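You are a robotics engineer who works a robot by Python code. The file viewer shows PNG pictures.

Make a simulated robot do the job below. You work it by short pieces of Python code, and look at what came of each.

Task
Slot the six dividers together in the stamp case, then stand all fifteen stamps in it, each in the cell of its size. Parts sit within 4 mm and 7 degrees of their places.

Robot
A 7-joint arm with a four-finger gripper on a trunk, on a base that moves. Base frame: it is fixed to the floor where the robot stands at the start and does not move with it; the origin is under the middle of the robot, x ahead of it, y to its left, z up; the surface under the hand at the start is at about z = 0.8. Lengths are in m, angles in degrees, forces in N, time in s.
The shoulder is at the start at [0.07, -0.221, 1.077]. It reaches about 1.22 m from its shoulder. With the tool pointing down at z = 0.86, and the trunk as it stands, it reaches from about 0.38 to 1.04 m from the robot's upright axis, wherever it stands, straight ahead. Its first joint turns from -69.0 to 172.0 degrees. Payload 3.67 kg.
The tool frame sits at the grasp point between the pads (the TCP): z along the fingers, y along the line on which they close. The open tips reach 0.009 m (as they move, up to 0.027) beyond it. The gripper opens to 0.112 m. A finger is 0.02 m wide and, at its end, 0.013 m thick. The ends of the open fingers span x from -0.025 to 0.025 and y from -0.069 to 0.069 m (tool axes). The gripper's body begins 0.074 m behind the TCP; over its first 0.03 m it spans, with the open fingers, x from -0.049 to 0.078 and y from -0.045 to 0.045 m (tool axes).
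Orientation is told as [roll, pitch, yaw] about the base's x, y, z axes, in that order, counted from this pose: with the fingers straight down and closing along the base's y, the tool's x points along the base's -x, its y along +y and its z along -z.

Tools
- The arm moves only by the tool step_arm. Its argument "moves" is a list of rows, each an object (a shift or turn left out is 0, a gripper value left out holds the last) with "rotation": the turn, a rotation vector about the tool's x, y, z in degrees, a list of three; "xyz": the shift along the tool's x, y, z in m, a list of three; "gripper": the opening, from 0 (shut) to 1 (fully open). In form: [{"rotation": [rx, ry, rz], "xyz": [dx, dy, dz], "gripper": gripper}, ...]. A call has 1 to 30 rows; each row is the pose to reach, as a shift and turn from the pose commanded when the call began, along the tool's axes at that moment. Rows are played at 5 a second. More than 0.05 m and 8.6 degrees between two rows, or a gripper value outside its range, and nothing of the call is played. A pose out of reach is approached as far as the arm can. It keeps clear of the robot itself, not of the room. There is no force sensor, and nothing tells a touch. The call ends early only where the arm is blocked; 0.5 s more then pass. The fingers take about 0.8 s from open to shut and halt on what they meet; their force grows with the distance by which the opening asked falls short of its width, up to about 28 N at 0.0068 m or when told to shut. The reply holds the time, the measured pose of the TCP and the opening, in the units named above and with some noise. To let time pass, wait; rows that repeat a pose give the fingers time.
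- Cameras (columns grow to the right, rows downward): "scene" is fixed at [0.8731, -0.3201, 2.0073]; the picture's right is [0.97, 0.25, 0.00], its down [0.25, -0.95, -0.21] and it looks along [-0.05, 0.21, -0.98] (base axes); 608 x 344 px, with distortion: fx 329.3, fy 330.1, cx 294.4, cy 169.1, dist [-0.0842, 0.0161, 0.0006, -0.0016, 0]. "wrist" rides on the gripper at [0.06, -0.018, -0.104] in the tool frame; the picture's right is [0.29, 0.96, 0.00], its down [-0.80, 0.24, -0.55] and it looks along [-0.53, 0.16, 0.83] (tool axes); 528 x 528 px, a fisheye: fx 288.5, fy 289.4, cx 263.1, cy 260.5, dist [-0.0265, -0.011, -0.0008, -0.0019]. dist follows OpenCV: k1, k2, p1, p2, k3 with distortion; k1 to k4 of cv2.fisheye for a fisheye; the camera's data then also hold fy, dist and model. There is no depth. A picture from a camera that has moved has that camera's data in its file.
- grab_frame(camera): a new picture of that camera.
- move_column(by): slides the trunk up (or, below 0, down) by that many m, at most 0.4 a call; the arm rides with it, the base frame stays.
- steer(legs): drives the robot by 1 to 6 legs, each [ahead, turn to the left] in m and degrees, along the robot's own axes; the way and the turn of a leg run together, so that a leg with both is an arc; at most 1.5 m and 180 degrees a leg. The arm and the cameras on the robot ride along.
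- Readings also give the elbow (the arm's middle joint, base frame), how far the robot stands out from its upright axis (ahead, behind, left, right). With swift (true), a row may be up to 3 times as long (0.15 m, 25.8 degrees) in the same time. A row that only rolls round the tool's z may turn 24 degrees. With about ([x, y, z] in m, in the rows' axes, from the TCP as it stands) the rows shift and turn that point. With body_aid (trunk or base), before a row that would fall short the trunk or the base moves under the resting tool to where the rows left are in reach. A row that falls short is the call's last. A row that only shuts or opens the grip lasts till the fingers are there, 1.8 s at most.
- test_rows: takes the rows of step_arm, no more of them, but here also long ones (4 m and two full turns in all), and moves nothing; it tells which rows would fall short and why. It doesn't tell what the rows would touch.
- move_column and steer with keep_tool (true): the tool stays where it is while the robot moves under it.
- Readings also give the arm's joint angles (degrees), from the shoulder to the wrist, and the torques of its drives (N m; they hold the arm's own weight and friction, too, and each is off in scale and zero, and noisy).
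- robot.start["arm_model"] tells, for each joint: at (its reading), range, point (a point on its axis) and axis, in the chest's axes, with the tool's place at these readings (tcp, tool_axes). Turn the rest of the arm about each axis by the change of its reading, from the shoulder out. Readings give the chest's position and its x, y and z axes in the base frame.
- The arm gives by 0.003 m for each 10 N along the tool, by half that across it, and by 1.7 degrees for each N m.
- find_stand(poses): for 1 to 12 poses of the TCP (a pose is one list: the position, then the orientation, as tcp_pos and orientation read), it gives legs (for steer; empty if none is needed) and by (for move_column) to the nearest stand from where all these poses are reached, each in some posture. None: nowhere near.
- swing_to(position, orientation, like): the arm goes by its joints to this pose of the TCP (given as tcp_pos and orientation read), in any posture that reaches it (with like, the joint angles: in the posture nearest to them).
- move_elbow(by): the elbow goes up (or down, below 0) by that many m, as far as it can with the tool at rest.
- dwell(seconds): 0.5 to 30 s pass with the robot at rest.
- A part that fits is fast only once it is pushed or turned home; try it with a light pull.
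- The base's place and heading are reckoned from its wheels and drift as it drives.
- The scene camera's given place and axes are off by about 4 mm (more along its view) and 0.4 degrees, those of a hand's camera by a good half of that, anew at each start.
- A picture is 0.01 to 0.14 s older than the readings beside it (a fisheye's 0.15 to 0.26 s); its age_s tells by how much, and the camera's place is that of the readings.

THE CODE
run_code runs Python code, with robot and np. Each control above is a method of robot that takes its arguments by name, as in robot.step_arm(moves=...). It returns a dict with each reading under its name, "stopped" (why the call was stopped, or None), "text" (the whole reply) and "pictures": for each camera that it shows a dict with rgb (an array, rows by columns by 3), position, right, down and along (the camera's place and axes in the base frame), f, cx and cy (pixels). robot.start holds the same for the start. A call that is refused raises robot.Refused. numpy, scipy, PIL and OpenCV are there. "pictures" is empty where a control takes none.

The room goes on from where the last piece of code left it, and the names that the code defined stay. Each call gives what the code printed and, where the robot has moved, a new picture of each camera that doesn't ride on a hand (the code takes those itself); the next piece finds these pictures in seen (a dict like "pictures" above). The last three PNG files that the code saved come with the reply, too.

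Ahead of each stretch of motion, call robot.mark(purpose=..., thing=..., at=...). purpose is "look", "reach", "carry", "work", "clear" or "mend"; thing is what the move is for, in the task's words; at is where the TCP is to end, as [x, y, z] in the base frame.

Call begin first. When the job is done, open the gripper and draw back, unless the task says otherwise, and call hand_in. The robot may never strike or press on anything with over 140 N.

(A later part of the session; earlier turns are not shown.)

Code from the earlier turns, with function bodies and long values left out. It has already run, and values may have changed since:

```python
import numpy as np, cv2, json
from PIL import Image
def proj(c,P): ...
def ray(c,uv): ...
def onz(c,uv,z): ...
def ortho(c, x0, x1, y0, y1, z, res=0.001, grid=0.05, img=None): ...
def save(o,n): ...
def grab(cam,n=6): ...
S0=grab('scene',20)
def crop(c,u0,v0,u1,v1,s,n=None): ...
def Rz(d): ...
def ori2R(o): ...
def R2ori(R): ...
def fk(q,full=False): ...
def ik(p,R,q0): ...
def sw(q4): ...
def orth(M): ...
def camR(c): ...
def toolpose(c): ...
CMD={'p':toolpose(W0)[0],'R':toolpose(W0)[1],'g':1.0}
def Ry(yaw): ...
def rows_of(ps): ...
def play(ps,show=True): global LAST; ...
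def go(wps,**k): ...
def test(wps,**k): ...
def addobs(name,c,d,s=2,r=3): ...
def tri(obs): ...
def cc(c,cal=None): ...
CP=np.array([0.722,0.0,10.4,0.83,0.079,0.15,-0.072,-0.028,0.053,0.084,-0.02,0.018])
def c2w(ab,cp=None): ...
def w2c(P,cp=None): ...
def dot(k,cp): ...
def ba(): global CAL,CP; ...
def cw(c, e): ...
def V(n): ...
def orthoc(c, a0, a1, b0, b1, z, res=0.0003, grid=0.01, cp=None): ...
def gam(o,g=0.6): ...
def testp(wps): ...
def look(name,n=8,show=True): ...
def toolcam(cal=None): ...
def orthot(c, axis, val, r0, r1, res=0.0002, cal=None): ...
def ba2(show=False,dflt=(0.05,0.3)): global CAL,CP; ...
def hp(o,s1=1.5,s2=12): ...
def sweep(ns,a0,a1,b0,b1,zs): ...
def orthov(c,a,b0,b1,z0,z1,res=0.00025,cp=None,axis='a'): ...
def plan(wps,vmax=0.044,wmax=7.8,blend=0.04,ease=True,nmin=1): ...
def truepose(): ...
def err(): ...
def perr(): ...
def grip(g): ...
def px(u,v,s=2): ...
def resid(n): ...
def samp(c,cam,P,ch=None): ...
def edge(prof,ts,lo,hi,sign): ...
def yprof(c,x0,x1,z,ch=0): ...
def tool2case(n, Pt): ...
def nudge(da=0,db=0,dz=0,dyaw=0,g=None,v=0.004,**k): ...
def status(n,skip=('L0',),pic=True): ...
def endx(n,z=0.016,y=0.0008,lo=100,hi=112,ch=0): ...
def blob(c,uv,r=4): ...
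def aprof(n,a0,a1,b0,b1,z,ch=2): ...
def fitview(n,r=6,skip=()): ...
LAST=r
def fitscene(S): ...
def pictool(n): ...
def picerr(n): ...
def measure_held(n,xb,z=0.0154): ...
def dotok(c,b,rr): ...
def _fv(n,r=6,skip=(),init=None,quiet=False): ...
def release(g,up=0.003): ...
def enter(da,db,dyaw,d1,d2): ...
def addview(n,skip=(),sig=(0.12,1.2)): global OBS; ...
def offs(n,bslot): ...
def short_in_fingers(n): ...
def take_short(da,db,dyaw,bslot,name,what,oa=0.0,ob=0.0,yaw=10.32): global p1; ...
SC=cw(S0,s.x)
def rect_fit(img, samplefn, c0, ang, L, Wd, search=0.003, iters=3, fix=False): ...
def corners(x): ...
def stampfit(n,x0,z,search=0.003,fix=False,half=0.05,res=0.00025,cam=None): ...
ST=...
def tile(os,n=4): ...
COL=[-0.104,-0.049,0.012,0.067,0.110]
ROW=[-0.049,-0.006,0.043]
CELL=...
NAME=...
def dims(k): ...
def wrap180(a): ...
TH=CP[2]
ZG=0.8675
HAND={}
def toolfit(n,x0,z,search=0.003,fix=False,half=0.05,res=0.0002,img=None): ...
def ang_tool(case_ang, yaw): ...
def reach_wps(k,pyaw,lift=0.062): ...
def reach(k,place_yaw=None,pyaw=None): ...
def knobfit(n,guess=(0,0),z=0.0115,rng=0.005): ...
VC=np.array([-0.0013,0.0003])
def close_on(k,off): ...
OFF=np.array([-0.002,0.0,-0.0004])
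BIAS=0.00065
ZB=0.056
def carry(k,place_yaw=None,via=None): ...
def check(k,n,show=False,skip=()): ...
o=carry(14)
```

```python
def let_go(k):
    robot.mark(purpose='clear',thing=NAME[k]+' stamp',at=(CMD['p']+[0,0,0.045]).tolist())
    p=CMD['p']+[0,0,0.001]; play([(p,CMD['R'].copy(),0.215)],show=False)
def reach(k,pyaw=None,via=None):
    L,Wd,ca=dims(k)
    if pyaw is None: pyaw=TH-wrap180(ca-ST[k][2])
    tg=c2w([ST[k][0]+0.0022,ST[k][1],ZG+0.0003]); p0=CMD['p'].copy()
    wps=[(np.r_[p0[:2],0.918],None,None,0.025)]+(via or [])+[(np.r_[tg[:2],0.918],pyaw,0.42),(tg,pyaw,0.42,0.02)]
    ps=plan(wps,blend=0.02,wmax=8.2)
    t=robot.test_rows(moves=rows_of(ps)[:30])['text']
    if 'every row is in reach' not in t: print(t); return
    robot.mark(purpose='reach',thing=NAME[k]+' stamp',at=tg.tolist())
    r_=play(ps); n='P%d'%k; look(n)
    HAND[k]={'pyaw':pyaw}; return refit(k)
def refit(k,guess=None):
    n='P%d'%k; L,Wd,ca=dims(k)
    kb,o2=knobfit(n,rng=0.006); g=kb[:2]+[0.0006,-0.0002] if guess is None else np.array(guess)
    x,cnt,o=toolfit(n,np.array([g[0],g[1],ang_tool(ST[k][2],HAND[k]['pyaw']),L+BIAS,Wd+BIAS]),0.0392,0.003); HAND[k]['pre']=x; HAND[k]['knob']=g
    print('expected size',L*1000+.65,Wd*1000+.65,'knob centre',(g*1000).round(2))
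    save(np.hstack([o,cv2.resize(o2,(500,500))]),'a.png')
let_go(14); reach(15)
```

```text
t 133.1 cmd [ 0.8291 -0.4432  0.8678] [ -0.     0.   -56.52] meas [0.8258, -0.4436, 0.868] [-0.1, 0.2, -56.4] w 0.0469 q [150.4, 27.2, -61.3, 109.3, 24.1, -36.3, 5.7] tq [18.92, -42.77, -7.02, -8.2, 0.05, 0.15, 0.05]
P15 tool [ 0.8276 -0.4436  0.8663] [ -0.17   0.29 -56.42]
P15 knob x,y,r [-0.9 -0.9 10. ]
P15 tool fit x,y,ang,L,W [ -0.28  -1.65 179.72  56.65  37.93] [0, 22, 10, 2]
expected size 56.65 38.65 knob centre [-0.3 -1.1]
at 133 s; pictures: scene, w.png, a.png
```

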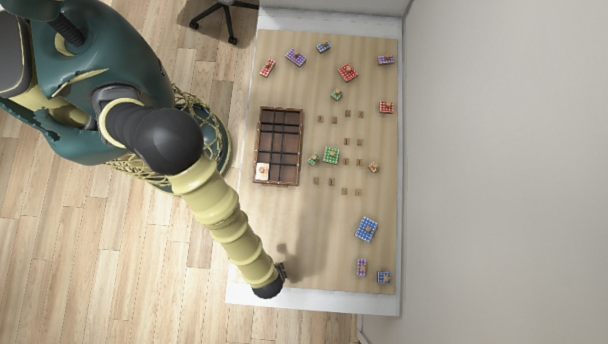

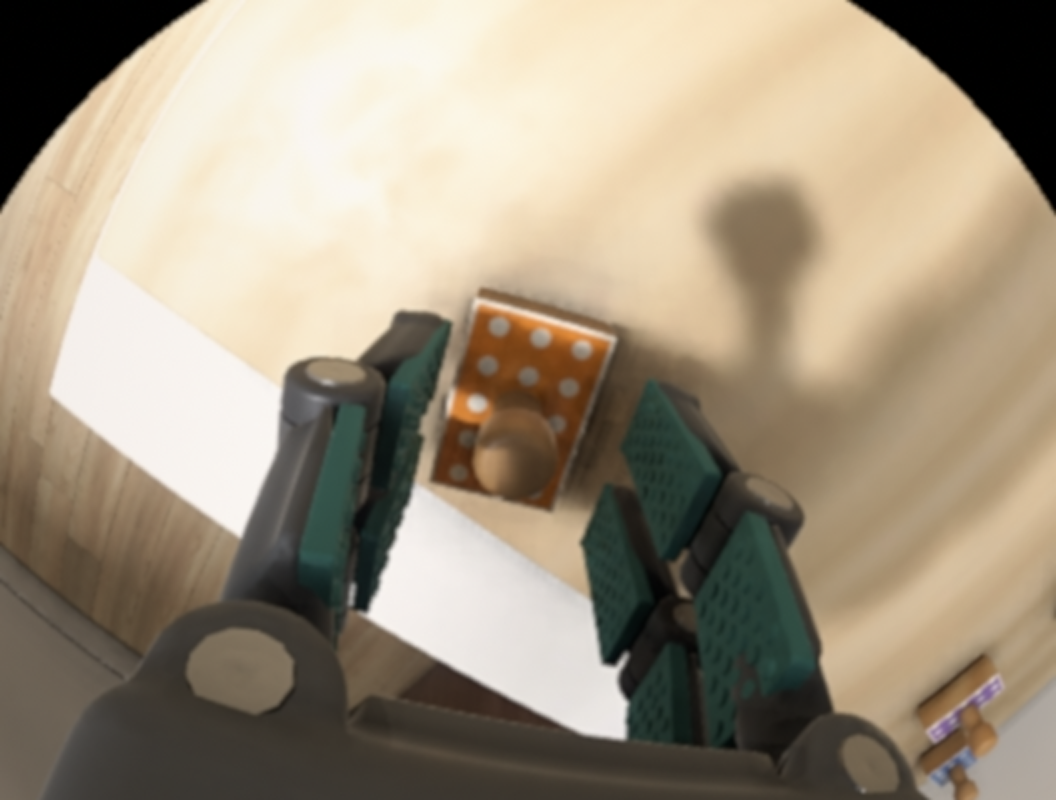

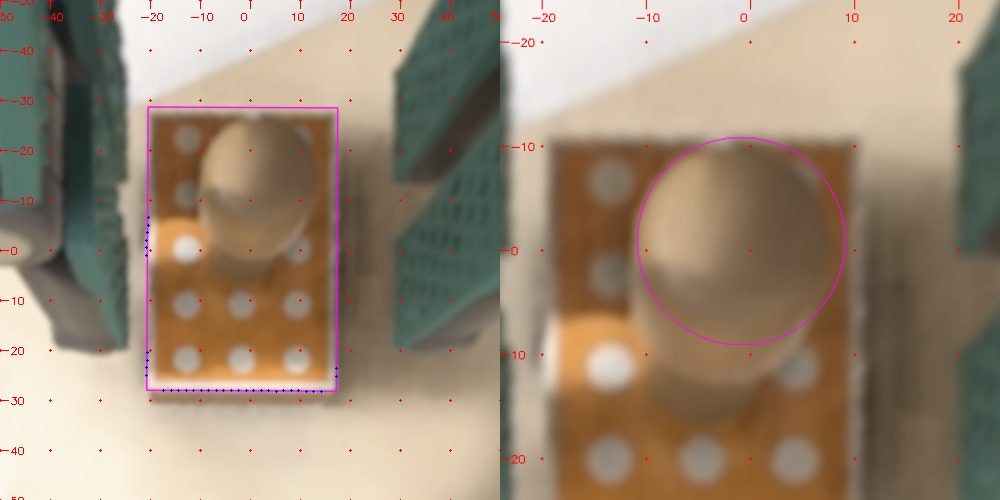

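```python
def close_on(k,off):
    d=np.asarray(off)-VC; p1=CMD['p']+CMD['R']@np.r_[d,0]; R=CMD['R'].copy()
    ps=[(CMD['p']+0.8*(p1-CMD['p']),R,0.32),(p1,R,0.24),(p1,R,0.0)]
    play(ps); n='G%d'%k; look(n,show=False)
    x0=HAND[k]['pre'].copy(); x0[:2]=VC; x0[3:5]=np.array(dims(k)[:2])+BIAS
    x,cnt,o=toolfit(n,x0,0.0392,0.002,fix=True); HAND[k]['g']=x; save(o,'g.png')
    ok=0.012<LAST['gripper_width']<0.0195 and np.linalg.norm(x[:2]-VC)<0.0015 and abs(x[2]-x0[2])<6
    if not ok: print('CHECK GRIP')
    return ok
OFF=np.array([-0.0023,0.0002,-0.0002])
if close_on(15,(-0.0003,-0.00165)): o=carry(15)
```

```text
t 134.2 cmd [ 0.8269 -0.4435  0.8678] [ -0.     0.   -56.52] meas [0.8234, -0.4436, 0.8687] [-0.1, 0.3, -56.4] w 0.0158 q [150.6, 27.1, -61.4, 109.5, 24.1, -36.2, 5.7] tq [18.33, -41.65, -6.32, -8.14, -0.2, -0.07, -0.05]
G15 tool [ 0.8258 -0.4436  0.8686] [ -0.03   0.23 -56.46]
G15 tool fit x,y,ang,L,W [ -1.5    0.26 178.58  56.65  38.6 ] [0, 23, 3, 2]
t 138.2 cmd [ 0.7782 -0.0419  0.8957] [0.   0.   8.76] meas [0.7736, -0.0414, 0.8954] [-0.1, -0.1, 8.6] w 0.0158 q [154.3, 5.2, -24.9, 128.0, 13.6, -27.1, -12.2] tq [23.84, -13.8, -3.35, -7.73, -0.02, -0.07, 0.12]
H15 tool [ 0.7754 -0.0412  0.8959] [-0.09 -0.12  8.51]
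H15 dots [('N1', 0.14), ('N2', 0.02), ('N3', 0.09), ('F2', 0.14), ('F3', 0.13), ('R0', 0.02), ('R1', 0.08), ('L0', 0.17), ('L1', 0.19)] VE [-0.02 -0.03 -0.16 -0.63 -0.48 -0.29]
H15 tool fit x,y,ang,L,W [ -1.33   0.23 178.7   56.65  38.6 ] [0, 23, 3, 3]
need da 0.94 db -0.15 dyaw 0.43; bottom z 839.6 picerr [-3.21  0.49 -0.07] [-0.12 -0.15 -0.41]
at 139 s; pictures: scene, g.png, w.png, a.png
```

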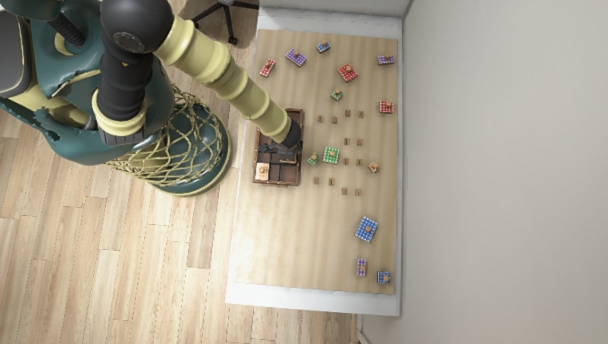

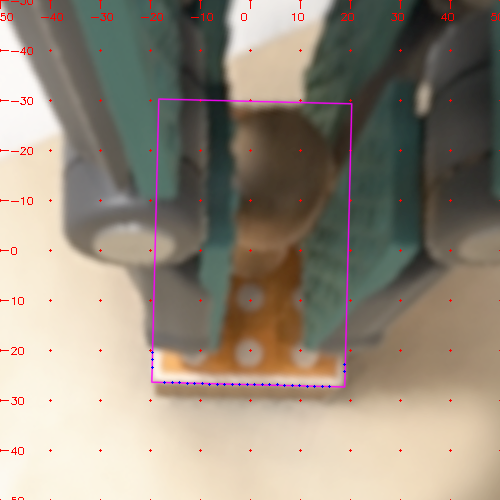

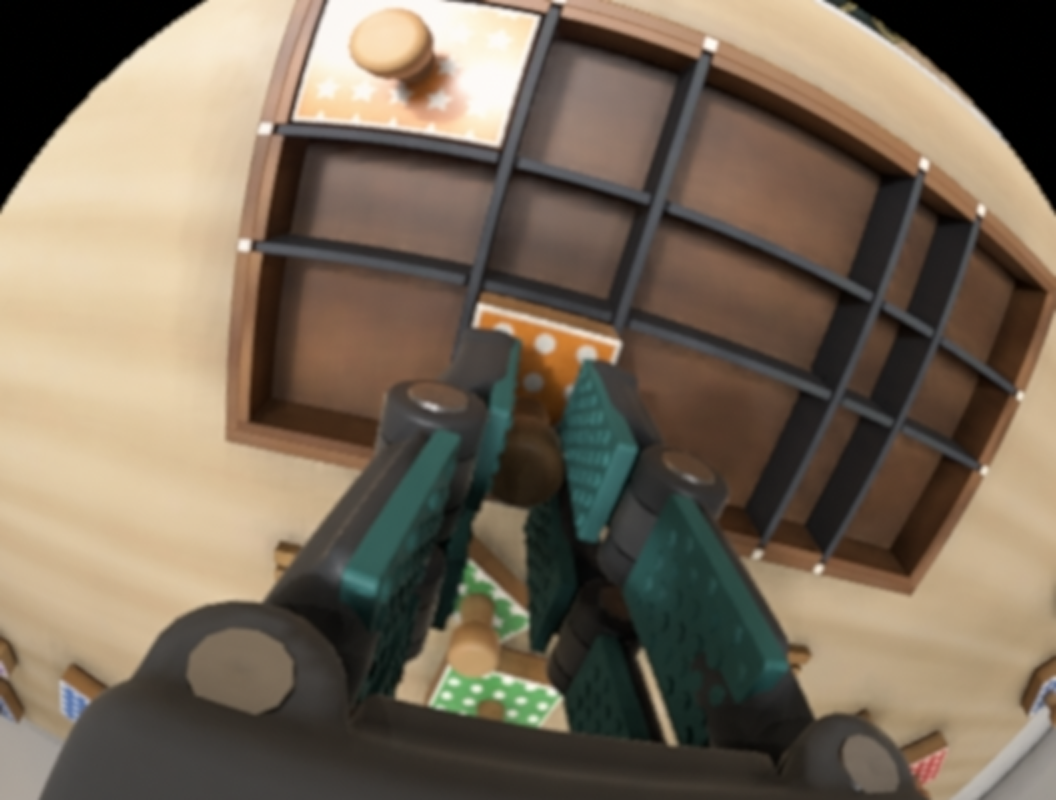

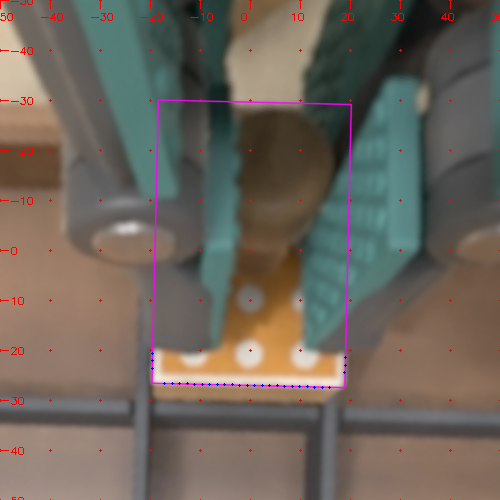

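```python
def lower(k,comp=(0.25,0.35)):
    da,db,dy,z=HAND[k]['need']; h=HAND[k]['h'].copy()
    p=CMD['p']+Rz(CP[2])@np.array([da-comp[0],db-comp[1],0])/1000; R=Rz(dy)@CMD['R']; D=z-829.0
    play([(p-[0,0,f*D/1000],R,0.0) for f in (0.1,0.3,0.55,0.8,0.97,1.0)],show=False)
    da,db,dy,z=check(k,'I%d'%k); x=HAND[k]['h']
    if z>830.3 or np.linalg.norm(x[:2]-h[:2])>0.0008: print('NOT IN?'); return False
    p=CMD['p']+Rz(CP[2])@np.array([da*0.6,db*0.6,0])/1000; R=Rz(dy*0.5)@CMD['R']; D=z-816.0
    play([(p-[0,0,f*D/1000],R,0.0) for f in (0.25,0.6,0.87,1.0)],show=False)
    da,db,dy,z=check(k,'J%d'%k); x=HAND[k]['h']
    if z>818.3 or np.linalg.norm(x[:2]-h[:2])>0.001: print('NOT DOWN?'); return False
    Image.open('a.png').save('j.png'); return True
if lower(15): let_go(15); reach(4)
```

```text
I15 tool [ 0.7776 -0.0418  0.886 ] [-0.02 -0.07  8.89]
I15 dots [('N1', 0.27), ('N2', 0.08), ('N3', 0.12), ('F2', 0.12), ('F3', 0.16), ('R0', 0.04), ('R1', 0.04), ('L0', 0.13), ('L1', 0.21)] VE [-0.11 -0.09 -0.04 -1.43 -0.94  0.65]
I15 tool fit x,y,ang,L,W [ -1.31   0.2  178.73  56.65  38.61] [0, 23, 3, 3]
need da -0.29 db 1.14 dyaw -0.04; bottom z 830.7 picerr [-2.64 -0.26  1.59] [-0.15 -0.13 -0.34]
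NOT IN?
at 140 s; pictures: scene, a.png
```

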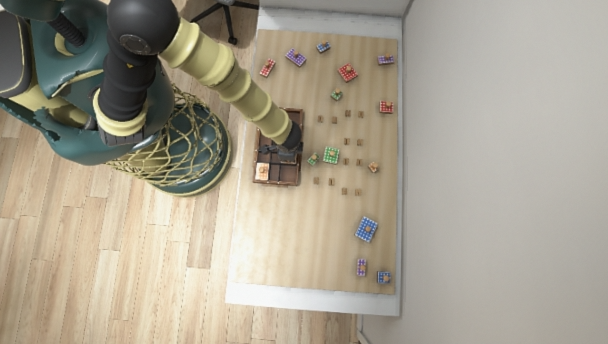

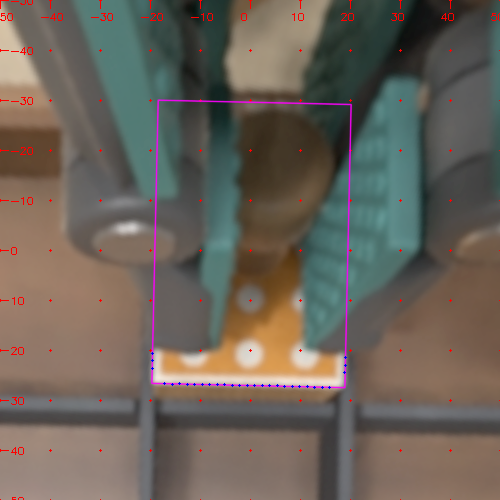

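```python
print(LAST['joint torques'])
nudge(-0.2,1.0,0,0,nmin=2)
check(15,'I15b')
```

```text
[24.52, -13.3, -4.03, -7.42, -0.01, 0.06, -0.02]
t 140.7 cmd [ 0.7786 -0.0413  0.8851] [0.   0.   9.19] meas [0.7743, -0.0414, 0.8843] [-0.1, -0.1, 9.0] w 0.0158 q [153.2, 5.5, -24.7, 127.9, 14.4, -26.0, -13.4] tq [25.21, -14.65, -2.94, -7.43, 0.21, 0.0, -0.07]
I15b tool [ 0.7761 -0.041   0.8846] [-0.   -0.01  8.95]
I15b dots [('N1', 0.11), ('N2', 0.07), ('N3', 0.06), ('F2', 0.13), ('F3', 0.08), ('R0', 0.01), ('R1', 0.03), ('L0', 0.22), ('L1', 0.32)] VE [-0.09 -0.13 -0.1  -0.43 -0.89  0.46]
I15b tool fit x,y,ang,L,W [ -1.33   0.24 178.71  56.65  38.6 ] [0, 23, 3, 3]
need da 0.00 db 0.20 dyaw -0.07; bottom z 829.2 picerr [-2.73 -0.39  0.09] [-0.11 -0.12 -0.34]
at 141 s; pictures: scene, a.png
```

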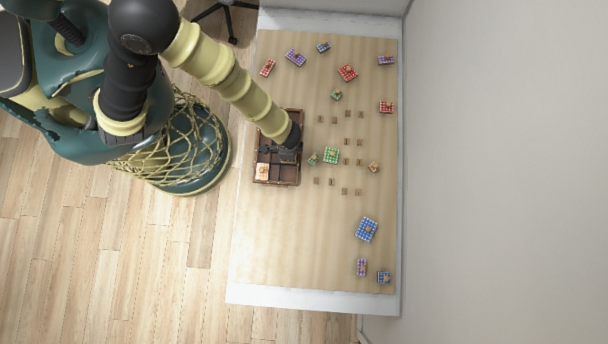

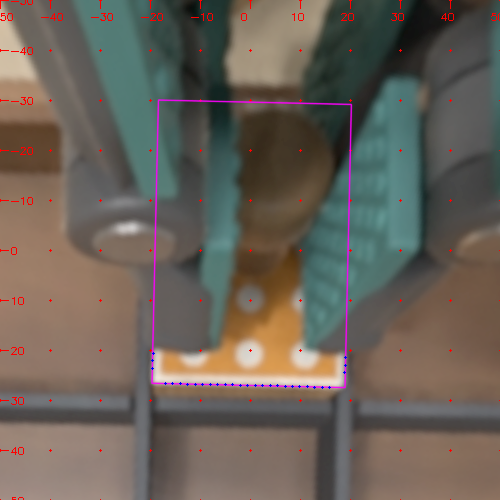

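```python
def lower1(k,comp=(0.2,0.0)):
    da,db,dy,z=HAND[k]['need']; h=HAND[k]['h'].copy()
    p=CMD['p']+Rz(CP[2])@np.array([da-comp[0],db-comp[1],0])/1000; R=Rz(dy)@CMD['R']; D=z-828.0
    play([(p-[0,0,f*D/1000],R,0.0) for f in (0.1,0.3,0.57,0.83,0.98,1.0)],show=False); print('tq',LAST['joint torques'])
    da,db,dy,z=check(k,'I%d'%k); x=HAND[k]['h']
    if z>830.3 or np.linalg.norm(x[:2]-h[:2])>0.0008: print('NOT IN?'); return False
    return True
def lower2(k):
    da,db,dy,z=HAND[k]['need']; h=HAND[k]['h'].copy()
    zc=CMD['p'][2]; p=CMD['p']+Rz(CP[2])@np.array([da*0.6,db*0.6,0])/1000; R=Rz(dy*0.5)@CMD['R']; D=(zc-0.8712)*1000
    play([(p-[0,0,f*D/1000],R,0.0) for f in (0.25,0.6,0.87,1.0)],show=False); print('tq',LAST['joint torques'])
    da,db,dy,z=check(k,'J%d'%k); x=HAND[k]['h']
    Image.open('a.png').save('j.png')
    if z>818.8 or np.linalg.norm(x[:2]-h[:2])>0.001: print('NOT DOWN?'); return False
    return True
def lower(k): return lower1(k) and lower2(k)
OFF=np.array([-0.0027,0.0002,-0.0002])
if lower2(15): let_go(15); reach(4)
```

```text
tq [23.1, -13.49, -2.56, -6.59, 0.11, 0.05, -0.01]
J15 tool [ 0.7746 -0.0418  0.873 ] [-0.03  0.01  9.  ]
J15 dots [('N1', 0.13), ('N2', 0.06), ('N3', 0.07), ('F2', 0.3), ('F3', 0.05), ('R0', 0.07), ('R1', 0.08), ('L1', 0.25)] VE [-0.07 -0.15 -0.14  0.4   0.51  0.36]
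J15 tool fit x,y,ang,L,W [ -1.51   0.17 178.68  56.65  38.58] [0, 23, 3, 3]
need da 0.26 db -0.39 dyaw -0.10; bottom z 817.5 picerr [-3.18  0.16  2.25] [-0.13 -0.13 -0.3 ]
t 145.9 cmd [ 1.1127 -0.2186  0.8678] [-0.    0.   -9.92] meas [1.1083, -0.2194, 0.8684] [0.2, 0.3, -10.0] w 0.047 q [130.3, 25.3, -33.9, 74.7, 14.4, -53.0, -5.9] tq [34.12, -29.67, -5.65, -11.24, 0.02, 0.09, -0.02]
P4 tool [ 1.1096 -0.2191  0.8669] [  0.14   0.19 -10.02]
P4 knob x,y,r [ 0.  -0.3  9.5]
P4 tool fit x,y,ang,L,W [ 1.32 -0.79 92.84 74.9  57.24] [4, 7, 6, 47]
expected size 74.65 56.65 knob centre [ 0.6 -0.5]
at 146 s; pictures: scene, j.png, w.png, a.png
```

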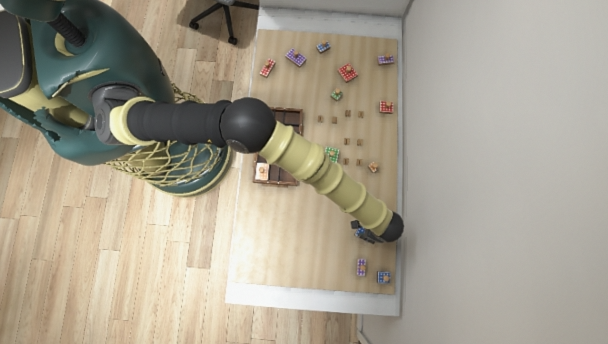

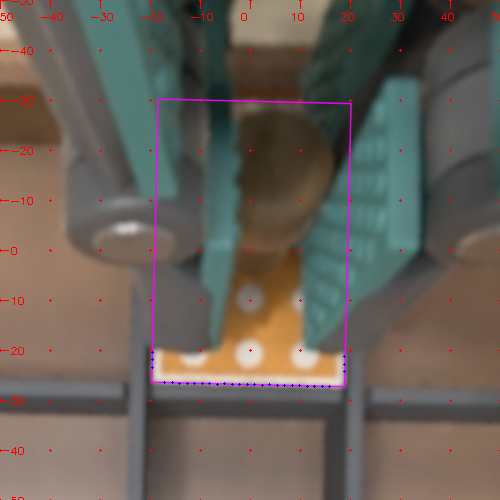

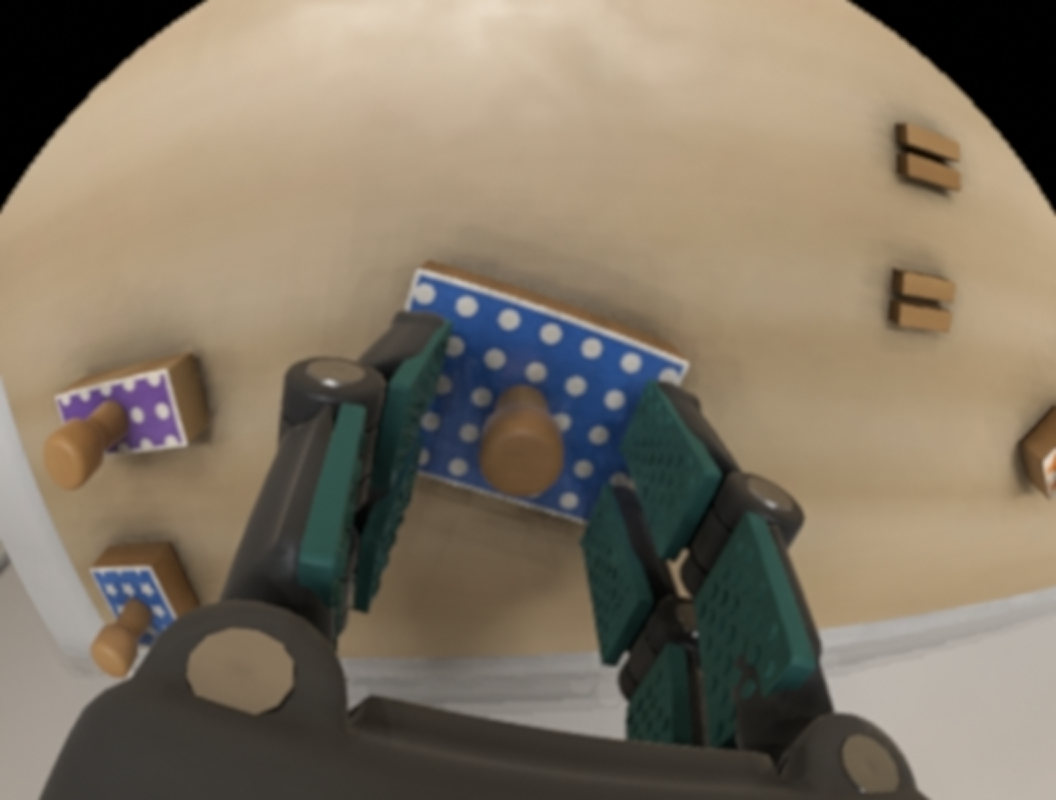

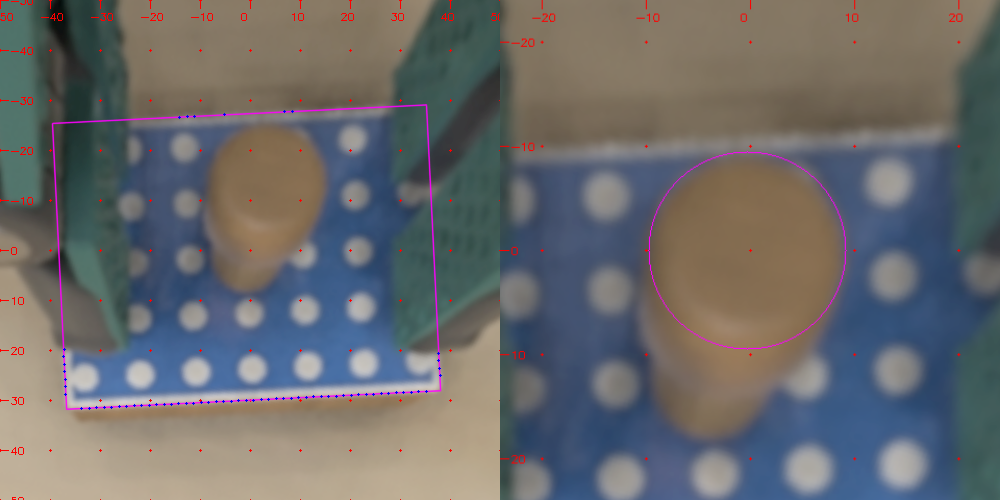

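```python
os_=[]
for k in (5,6):
    x,cnt,o=stampfit('P4',np.array([*ST[k][:3],*dims(k)[:2]]),0.8283,0.005); print(k,(x*[1e3,1e3,1,1e3,1e3]).round(1),cnt); os_.append(o); ST[k]=list(x[:3])
save(np.hstack(os_),'s.png')
if close_on(4,(0.0012,-0.0007)): o=carry(4)
Image.open('s.png').save('s2.png')
```

```text
5 [ 324.2 -414.7   88.7   57.6   26.4] [14, 5, 35, 15]
6 [ 407.8 -445.1    0.5   48.6   40.4] [1, 23, 16, 13]
t 147.1 cmd [ 1.11   -0.2192  0.8678] [-0.    0.   -9.92] meas [1.1058, -0.2197, 0.8682] [0.0, 0.5, -10.0] w 0.0157 q [130.5, 25.3, -34.0, 75.1, 14.4, -52.9, -6.0] tq [34.11, -28.4, -5.98, -11.28, 0.05, -0.09, -0.01]
G4 tool [ 1.1079 -0.2202  0.8665] [  0.13   0.38 -10.06]
G4 tool fit x,y,ang,L,W [-1.4   0.26 93.86 74.88 56.65] [10, 23, 0, 47]
t 150.9 cmd [0.768  0.0182 0.8957] [ 0.    0.   14.04] meas [0.7643, 0.0177, 0.8963] [0.2, 0.0, 14.0] w 0.0157 q [153.7, 2.0, -19.1, 127.6, 14.9, -27.6, -12.3] tq [25.13, -9.24, -3.04, -8.33, 0.08, -0.09, 0.02]
H4 tool [0.7657 0.0166 0.8959] [ 0.23  0.05 13.96]
H4 dots [('N2', 0.11), ('N3', 0.07), ('F0', 0.05), ('F1', 0.76), ('R0', 0.11), ('R1', 0.09), ('L0', 0.14), ('L1', 0.09)] VE [-0.07 -0.18 -0.05 -0.56  0.82 -0.5 ]
H4 tool fit x,y,ang,L,W [-1.46  0.2  94.07 75.01 56.65] [11, 26, 0, 47]
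need da -0.20 db 0.59 dyaw 0.24; bottom z 839.6 picerr [-2.65 -0.44 -0.15] [ 0.13 -0.1  -0.13]
at 151 s; pictures: scene, w.png, a.png, s2.png
```

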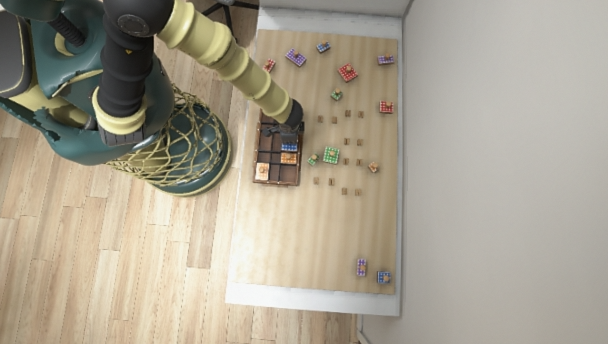

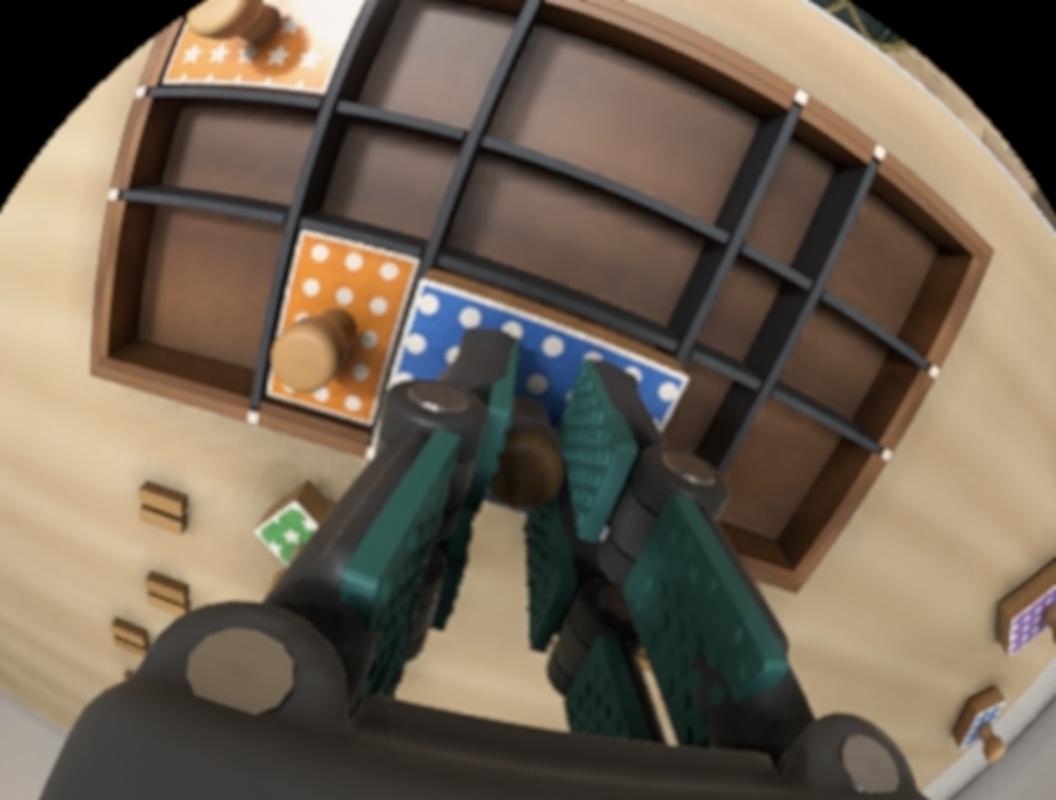

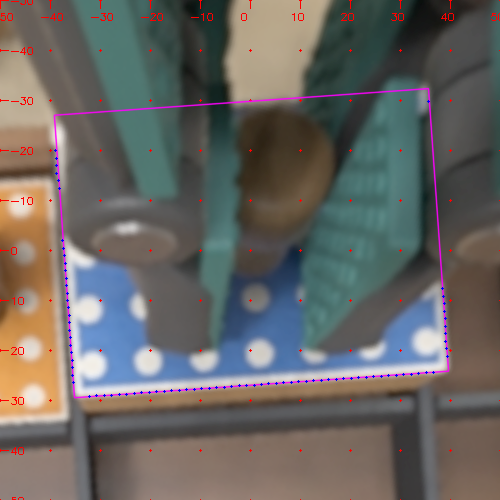

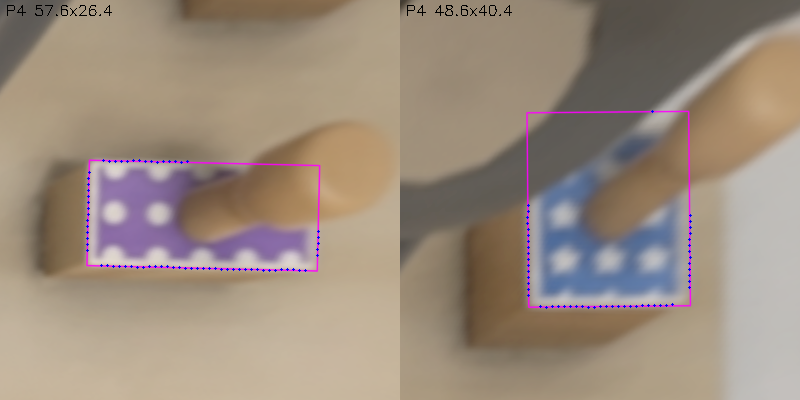

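```python
ST[6]=[0.406,-0.443,0.5]
if lower(4): let_go(4); reach(5,pyaw=TH+88.7-180)
```

```text
tq [26.17, -8.86, -4.01, -7.27, 0.02, -0.11, -0.09]
I4 tool [0.7656 0.0175 0.8837] [ 0.14 -0.06 13.9 ]
I4 dots [('N2', 0.07), ('N3', 0.0), ('F0', 0.08), ('R1', 0.08), ('L0', 0.04), ('L1', 0.01)] VE [-0.01 -0.03  0.   -0.97  0.22  0.45]
I4 tool fit x,y,ang,L,W [-1.47  0.17 94.1  75.02 56.65] [11, 29, 0, 47]
need da 0.56 db 0.07 dyaw 0.28; bottom z 828.2 picerr [-3.01 -0.49  0.03] [ 0.13 -0.08 -0.37]
tq [24.96, -9.99, -3.56, -6.82, -0.04, -0.25, -0.05]
J4 tool [0.7658 0.0175 0.8723] [ 0.27 -0.03 14.44]
J4 dots [('N2', 0.07), ('N3', 0.0), ('F0', 0.1), ('R1', 0.07), ('L0', 0.07), ('L1', 0.03)] VE [-0.11 -0.07 -0.03 -0.21  0.68 -0.24]
J4 tool fit x,y,ang,L,W [-1.62  0.19 94.13 75.09 56.65] [10, 27, 0, 47]
need da -0.71 db -0.07 dyaw -0.21; bottom z 816.1 picerr [-2.19 -0.46  0.87] [ 0.16 -0.05  0.01]
t 159.3 cmd [ 1.1204 -0.352   0.8678] [  0.     0.   -81.22] meas [1.117, -0.3541, 0.867] [-0.1, 0.0, -81.2] w 0.0459 q [121.8, 26.7, -50.9, 67.4, 35.6, -61.1, 46.1] tq [33.28, -27.8, -13.31, -11.0, -0.04, -0.14, 0.05]
P5 tool [ 1.1184 -0.3545  0.8675] [ -0.06  -0.04 -81.23]
P5 knob x,y,r [0.6 0.8 9.7]
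P5 tool fit x,y,ang,L,W [ 1.23  0.91 -0.42 57.22 26.29] [14, 5, 4, 4]
expected size 56.65 26.650000000000002 knob centre [1.2 0.6]
at 159 s; pictures: scene, j.png, w.png, a.png
```

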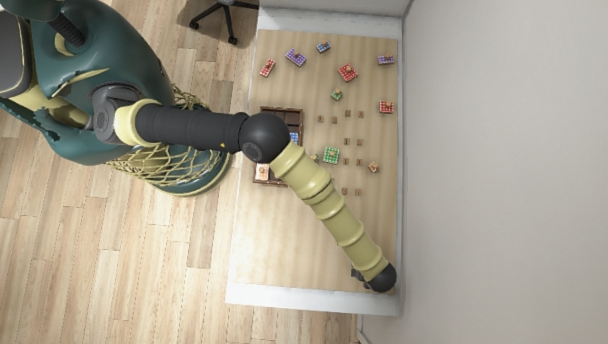

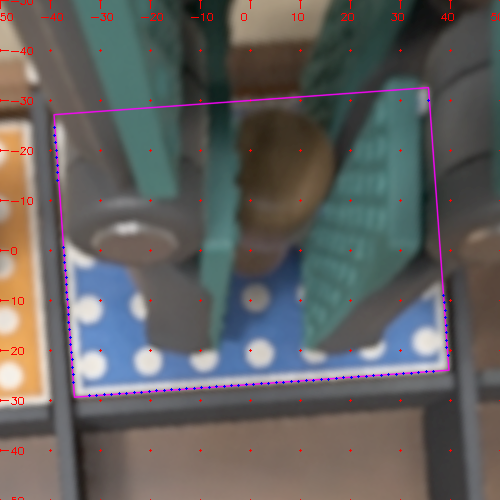

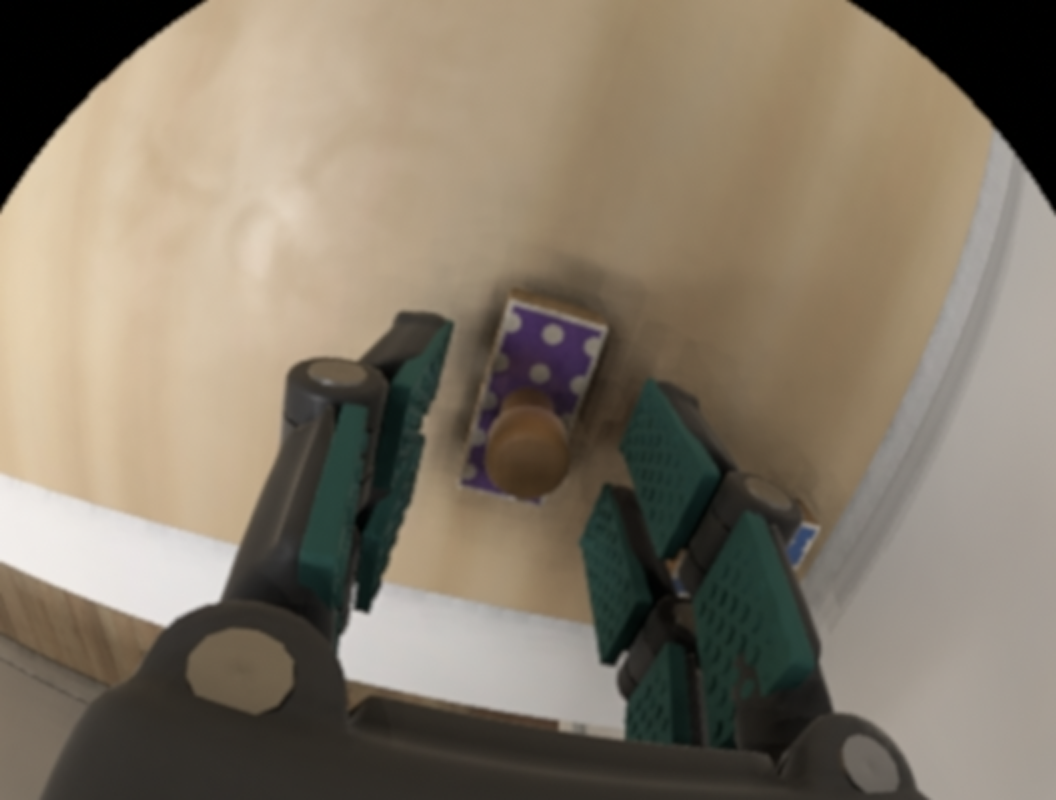

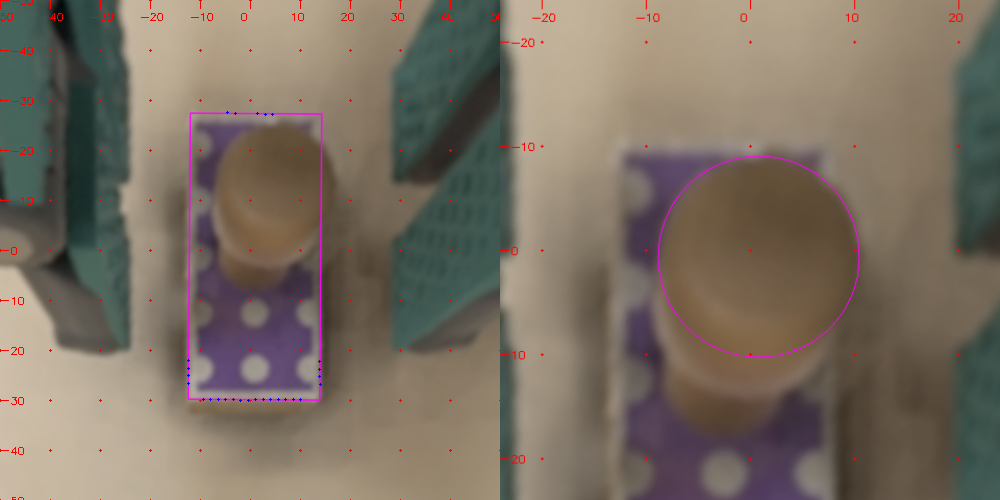

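```python
if close_on(5,(0.0013,0.0009)): o=carry(5)
```

```text
t 160.5 cmd [ 1.1206 -0.3494  0.8678] [  0.     0.   -81.22] meas [1.1176, -0.3485, 0.868] [-0.2, 0.1, -81.2] w 0.0155 q [121.8, 26.4, -50.8, 67.4, 35.6, -61.3, 46.4] tq [33.58, -26.63, -12.37, -10.69, 0.11, -0.12, -0.06]
G5 tool [ 1.1183 -0.3492  0.8681] [ -0.16  -0.02 -81.19]
G5 tool fit x,y,ang,L,W [-1.28  0.58  1.27 56.88 26.65] [15, 3, 0, 2]
t 165.5 cmd [0.7585 0.0721 0.8957] [-0.    0.   11.45] meas [0.7545, 0.0719, 0.8954] [-0.1, 0.3, 11.4] w 0.0155 q [152.3, -3.1, -15.0, 126.3, 19.8, -29.2, -7.8] tq [25.83, -3.21, -5.14, -8.47, -0.19, -0.12, -0.07]
H5 tool [0.7564 0.071  0.8955] [-0.23  0.34 11.35]
H5 dots [('N3', 0.05), ('F0', 0.15), ('F1', 0.19), ('L0', 0.08), ('L1', 0.09)] VE [ 0.05 -0.02 -0.04 -0.06  0.31 -0.1 ]
H5 tool fit x,y,ang,L,W [-1.14  0.23  1.   56.65 26.23] [14, 0, 3, 3]
need da 0.00 db 1.03 dyaw -0.23; bottom z 839.4 picerr [-2.29 -0.3  -0.28] [-0.19  0.31 -0.14]
at 166 s; pictures: scene, g.png, w.png, a.png
```

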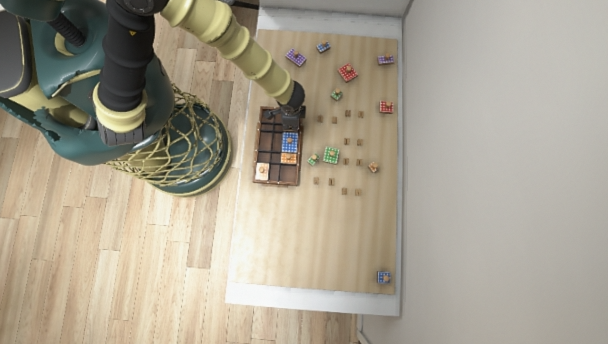

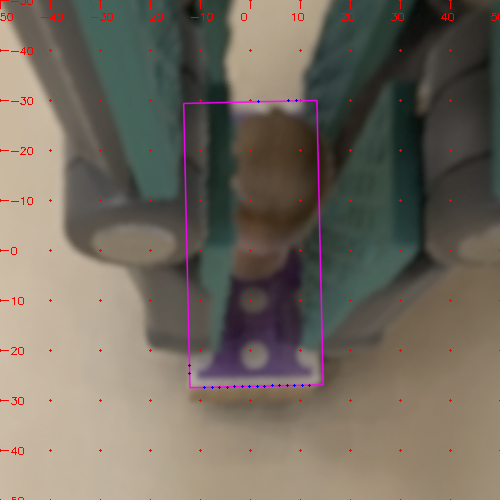

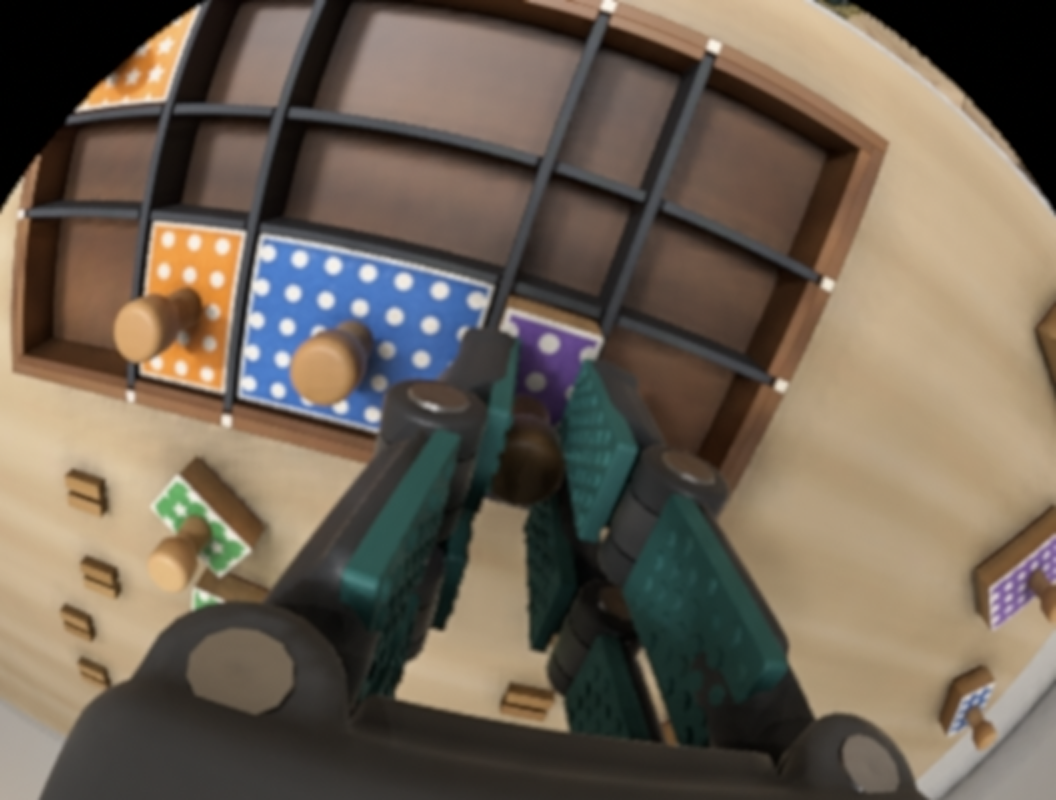

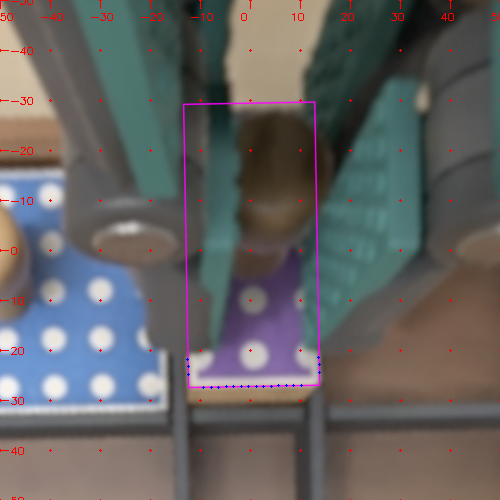

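```python
ok=lower(5)
crop(S0,340,270,440,344,8,'b.png')
save(np.vstack([gam(orthoc(V(n),0.42,0.53,b0,b0+0.3,0.811,0.0004),0.8) for n,b0 in (('P4',-0.45),('P5',-0.5),('W44',-0.25))]),'c.png')
for n in ('P4','P5','W44'): print(n,w2c(V(n)['position']).round(3))
```

```text
tq [26.48, -3.8, -4.36, -7.61, 0.12, -0.18, 0.04]
I5 tool [0.7552 0.0717 0.8847] [-0.1   0.24 11.27]
I5 dots [('N3', 0.05), ('F0', 0.08), ('F1', 0.13), ('L0', 0.03), ('L1', 0.02)] VE [-0.03  0.04  0.03  0.32  0.69 -0.54]
I5 tool fit x,y,ang,L,W [-1.16  0.18  1.06 56.65 26.32] [14, 0, 3, 3]
need da 0.64 db -0.12 dyaw -0.16; bottom z 828.1 picerr [-2.78 -0.2  -0.16] [-0.12  0.28  0.07]
tq [25.02, -3.52, -3.57, -5.35, 0.38, -0.59, 0.11]
J5 tool [0.7566 0.0718 0.8744] [-0.34  0.14 11.33]
J5 dots [('N3', 0.07), ('F0', 0.1), ('F1', 0.11), ('L0', 0.04), ('L1', 0.05)] VE [ 0.17  0.1  -0.07  0.33 -0.96 -1.39]
J5 tool fit x,y,ang,L,W [-1.34  0.58  0.7  56.65 25.79] [14, 0, 3, 3]
need da -0.62 db 1.04 dyaw -0.48; bottom z 816.9 picerr [-2.15 -1.65  1.74] [-0.16  0.2   0.12]
P4 [ 0.278 -0.278  0.971]
P5 [ 0.309 -0.358  0.971]
W44 [ 0.322 -0.141  0.95 ]
at 169 s; pictures: scene, j.png, b.png, c.png
```

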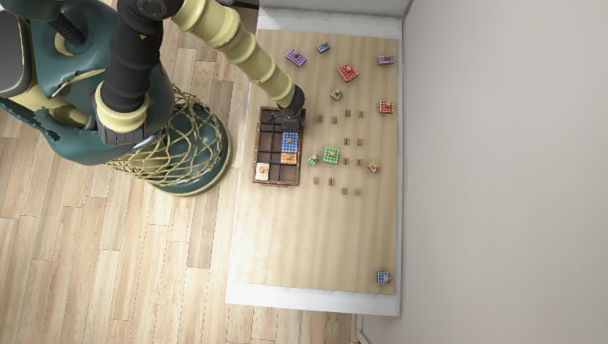

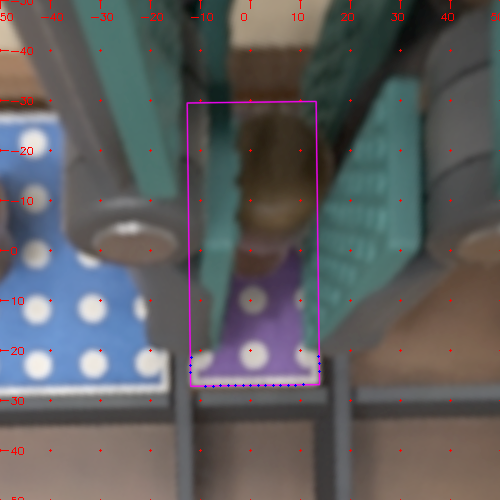

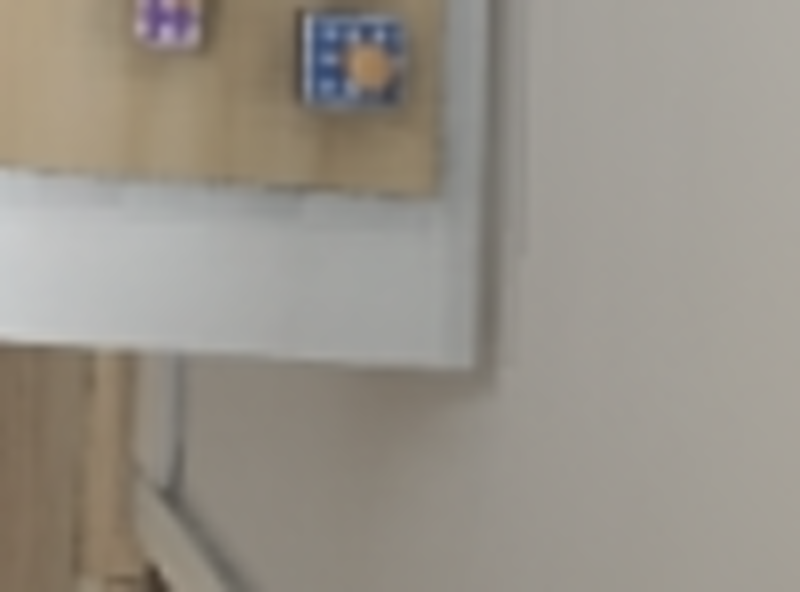

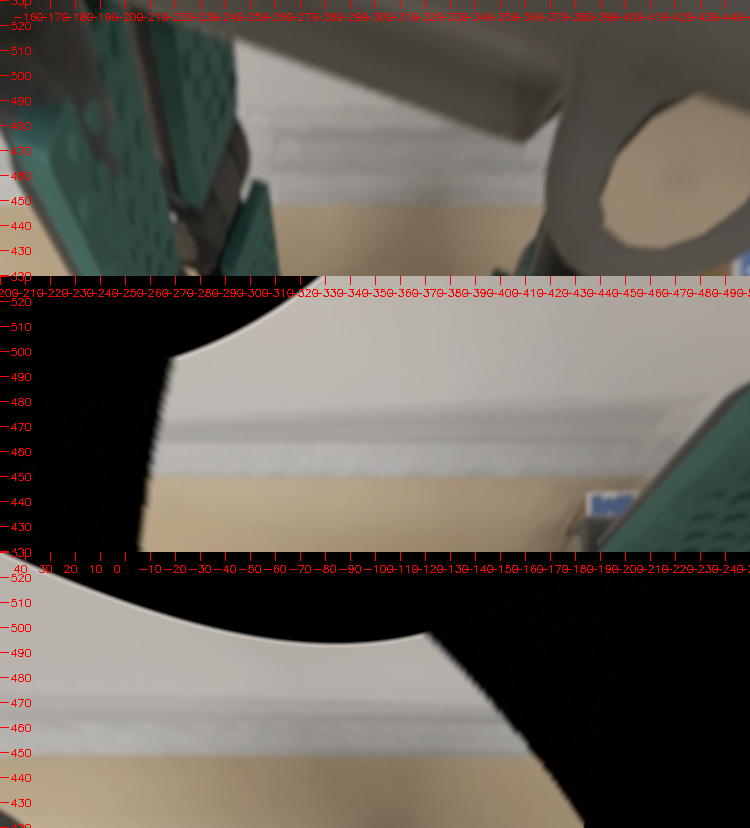

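```python
print(w2c(onz(SC,[[356.4,320],[356.4,326]],0.0)).round(3))
if ok: let_go(5); reach(6,pyaw=TH)
```

```text
[[ 0.486 -0.767  0.   ]
 [ 0.488 -0.8    0.   ]]
t 174.2 cmd [ 1.2058 -0.3656  0.8678] [ 0.    0.   10.08] meas [1.2014, -0.3654, 0.8711] [-0.1, 0.0, 10.1] w 0.0469 q [121.5, 40.2, -28.7, 46.2, 6.6, -67.1, -27.2] tq [32.22, -32.26, -3.17, -13.56, 0.09, -0.09, 0.02]
P6 tool [ 1.204  -0.3654  0.8706] [0.08 0.01 9.97]
P6 knob x,y,r [ 0.6  3.2 10. ]
P6 tool fit x,y,ang,L,W [ -0.27   2.54 179.13  44.65  37.71] [0, 22, 12, 3]
expected size 44.65 38.65 knob centre [1.2 3. ]
at 174 s; pictures: scene, w.png, a.png
```

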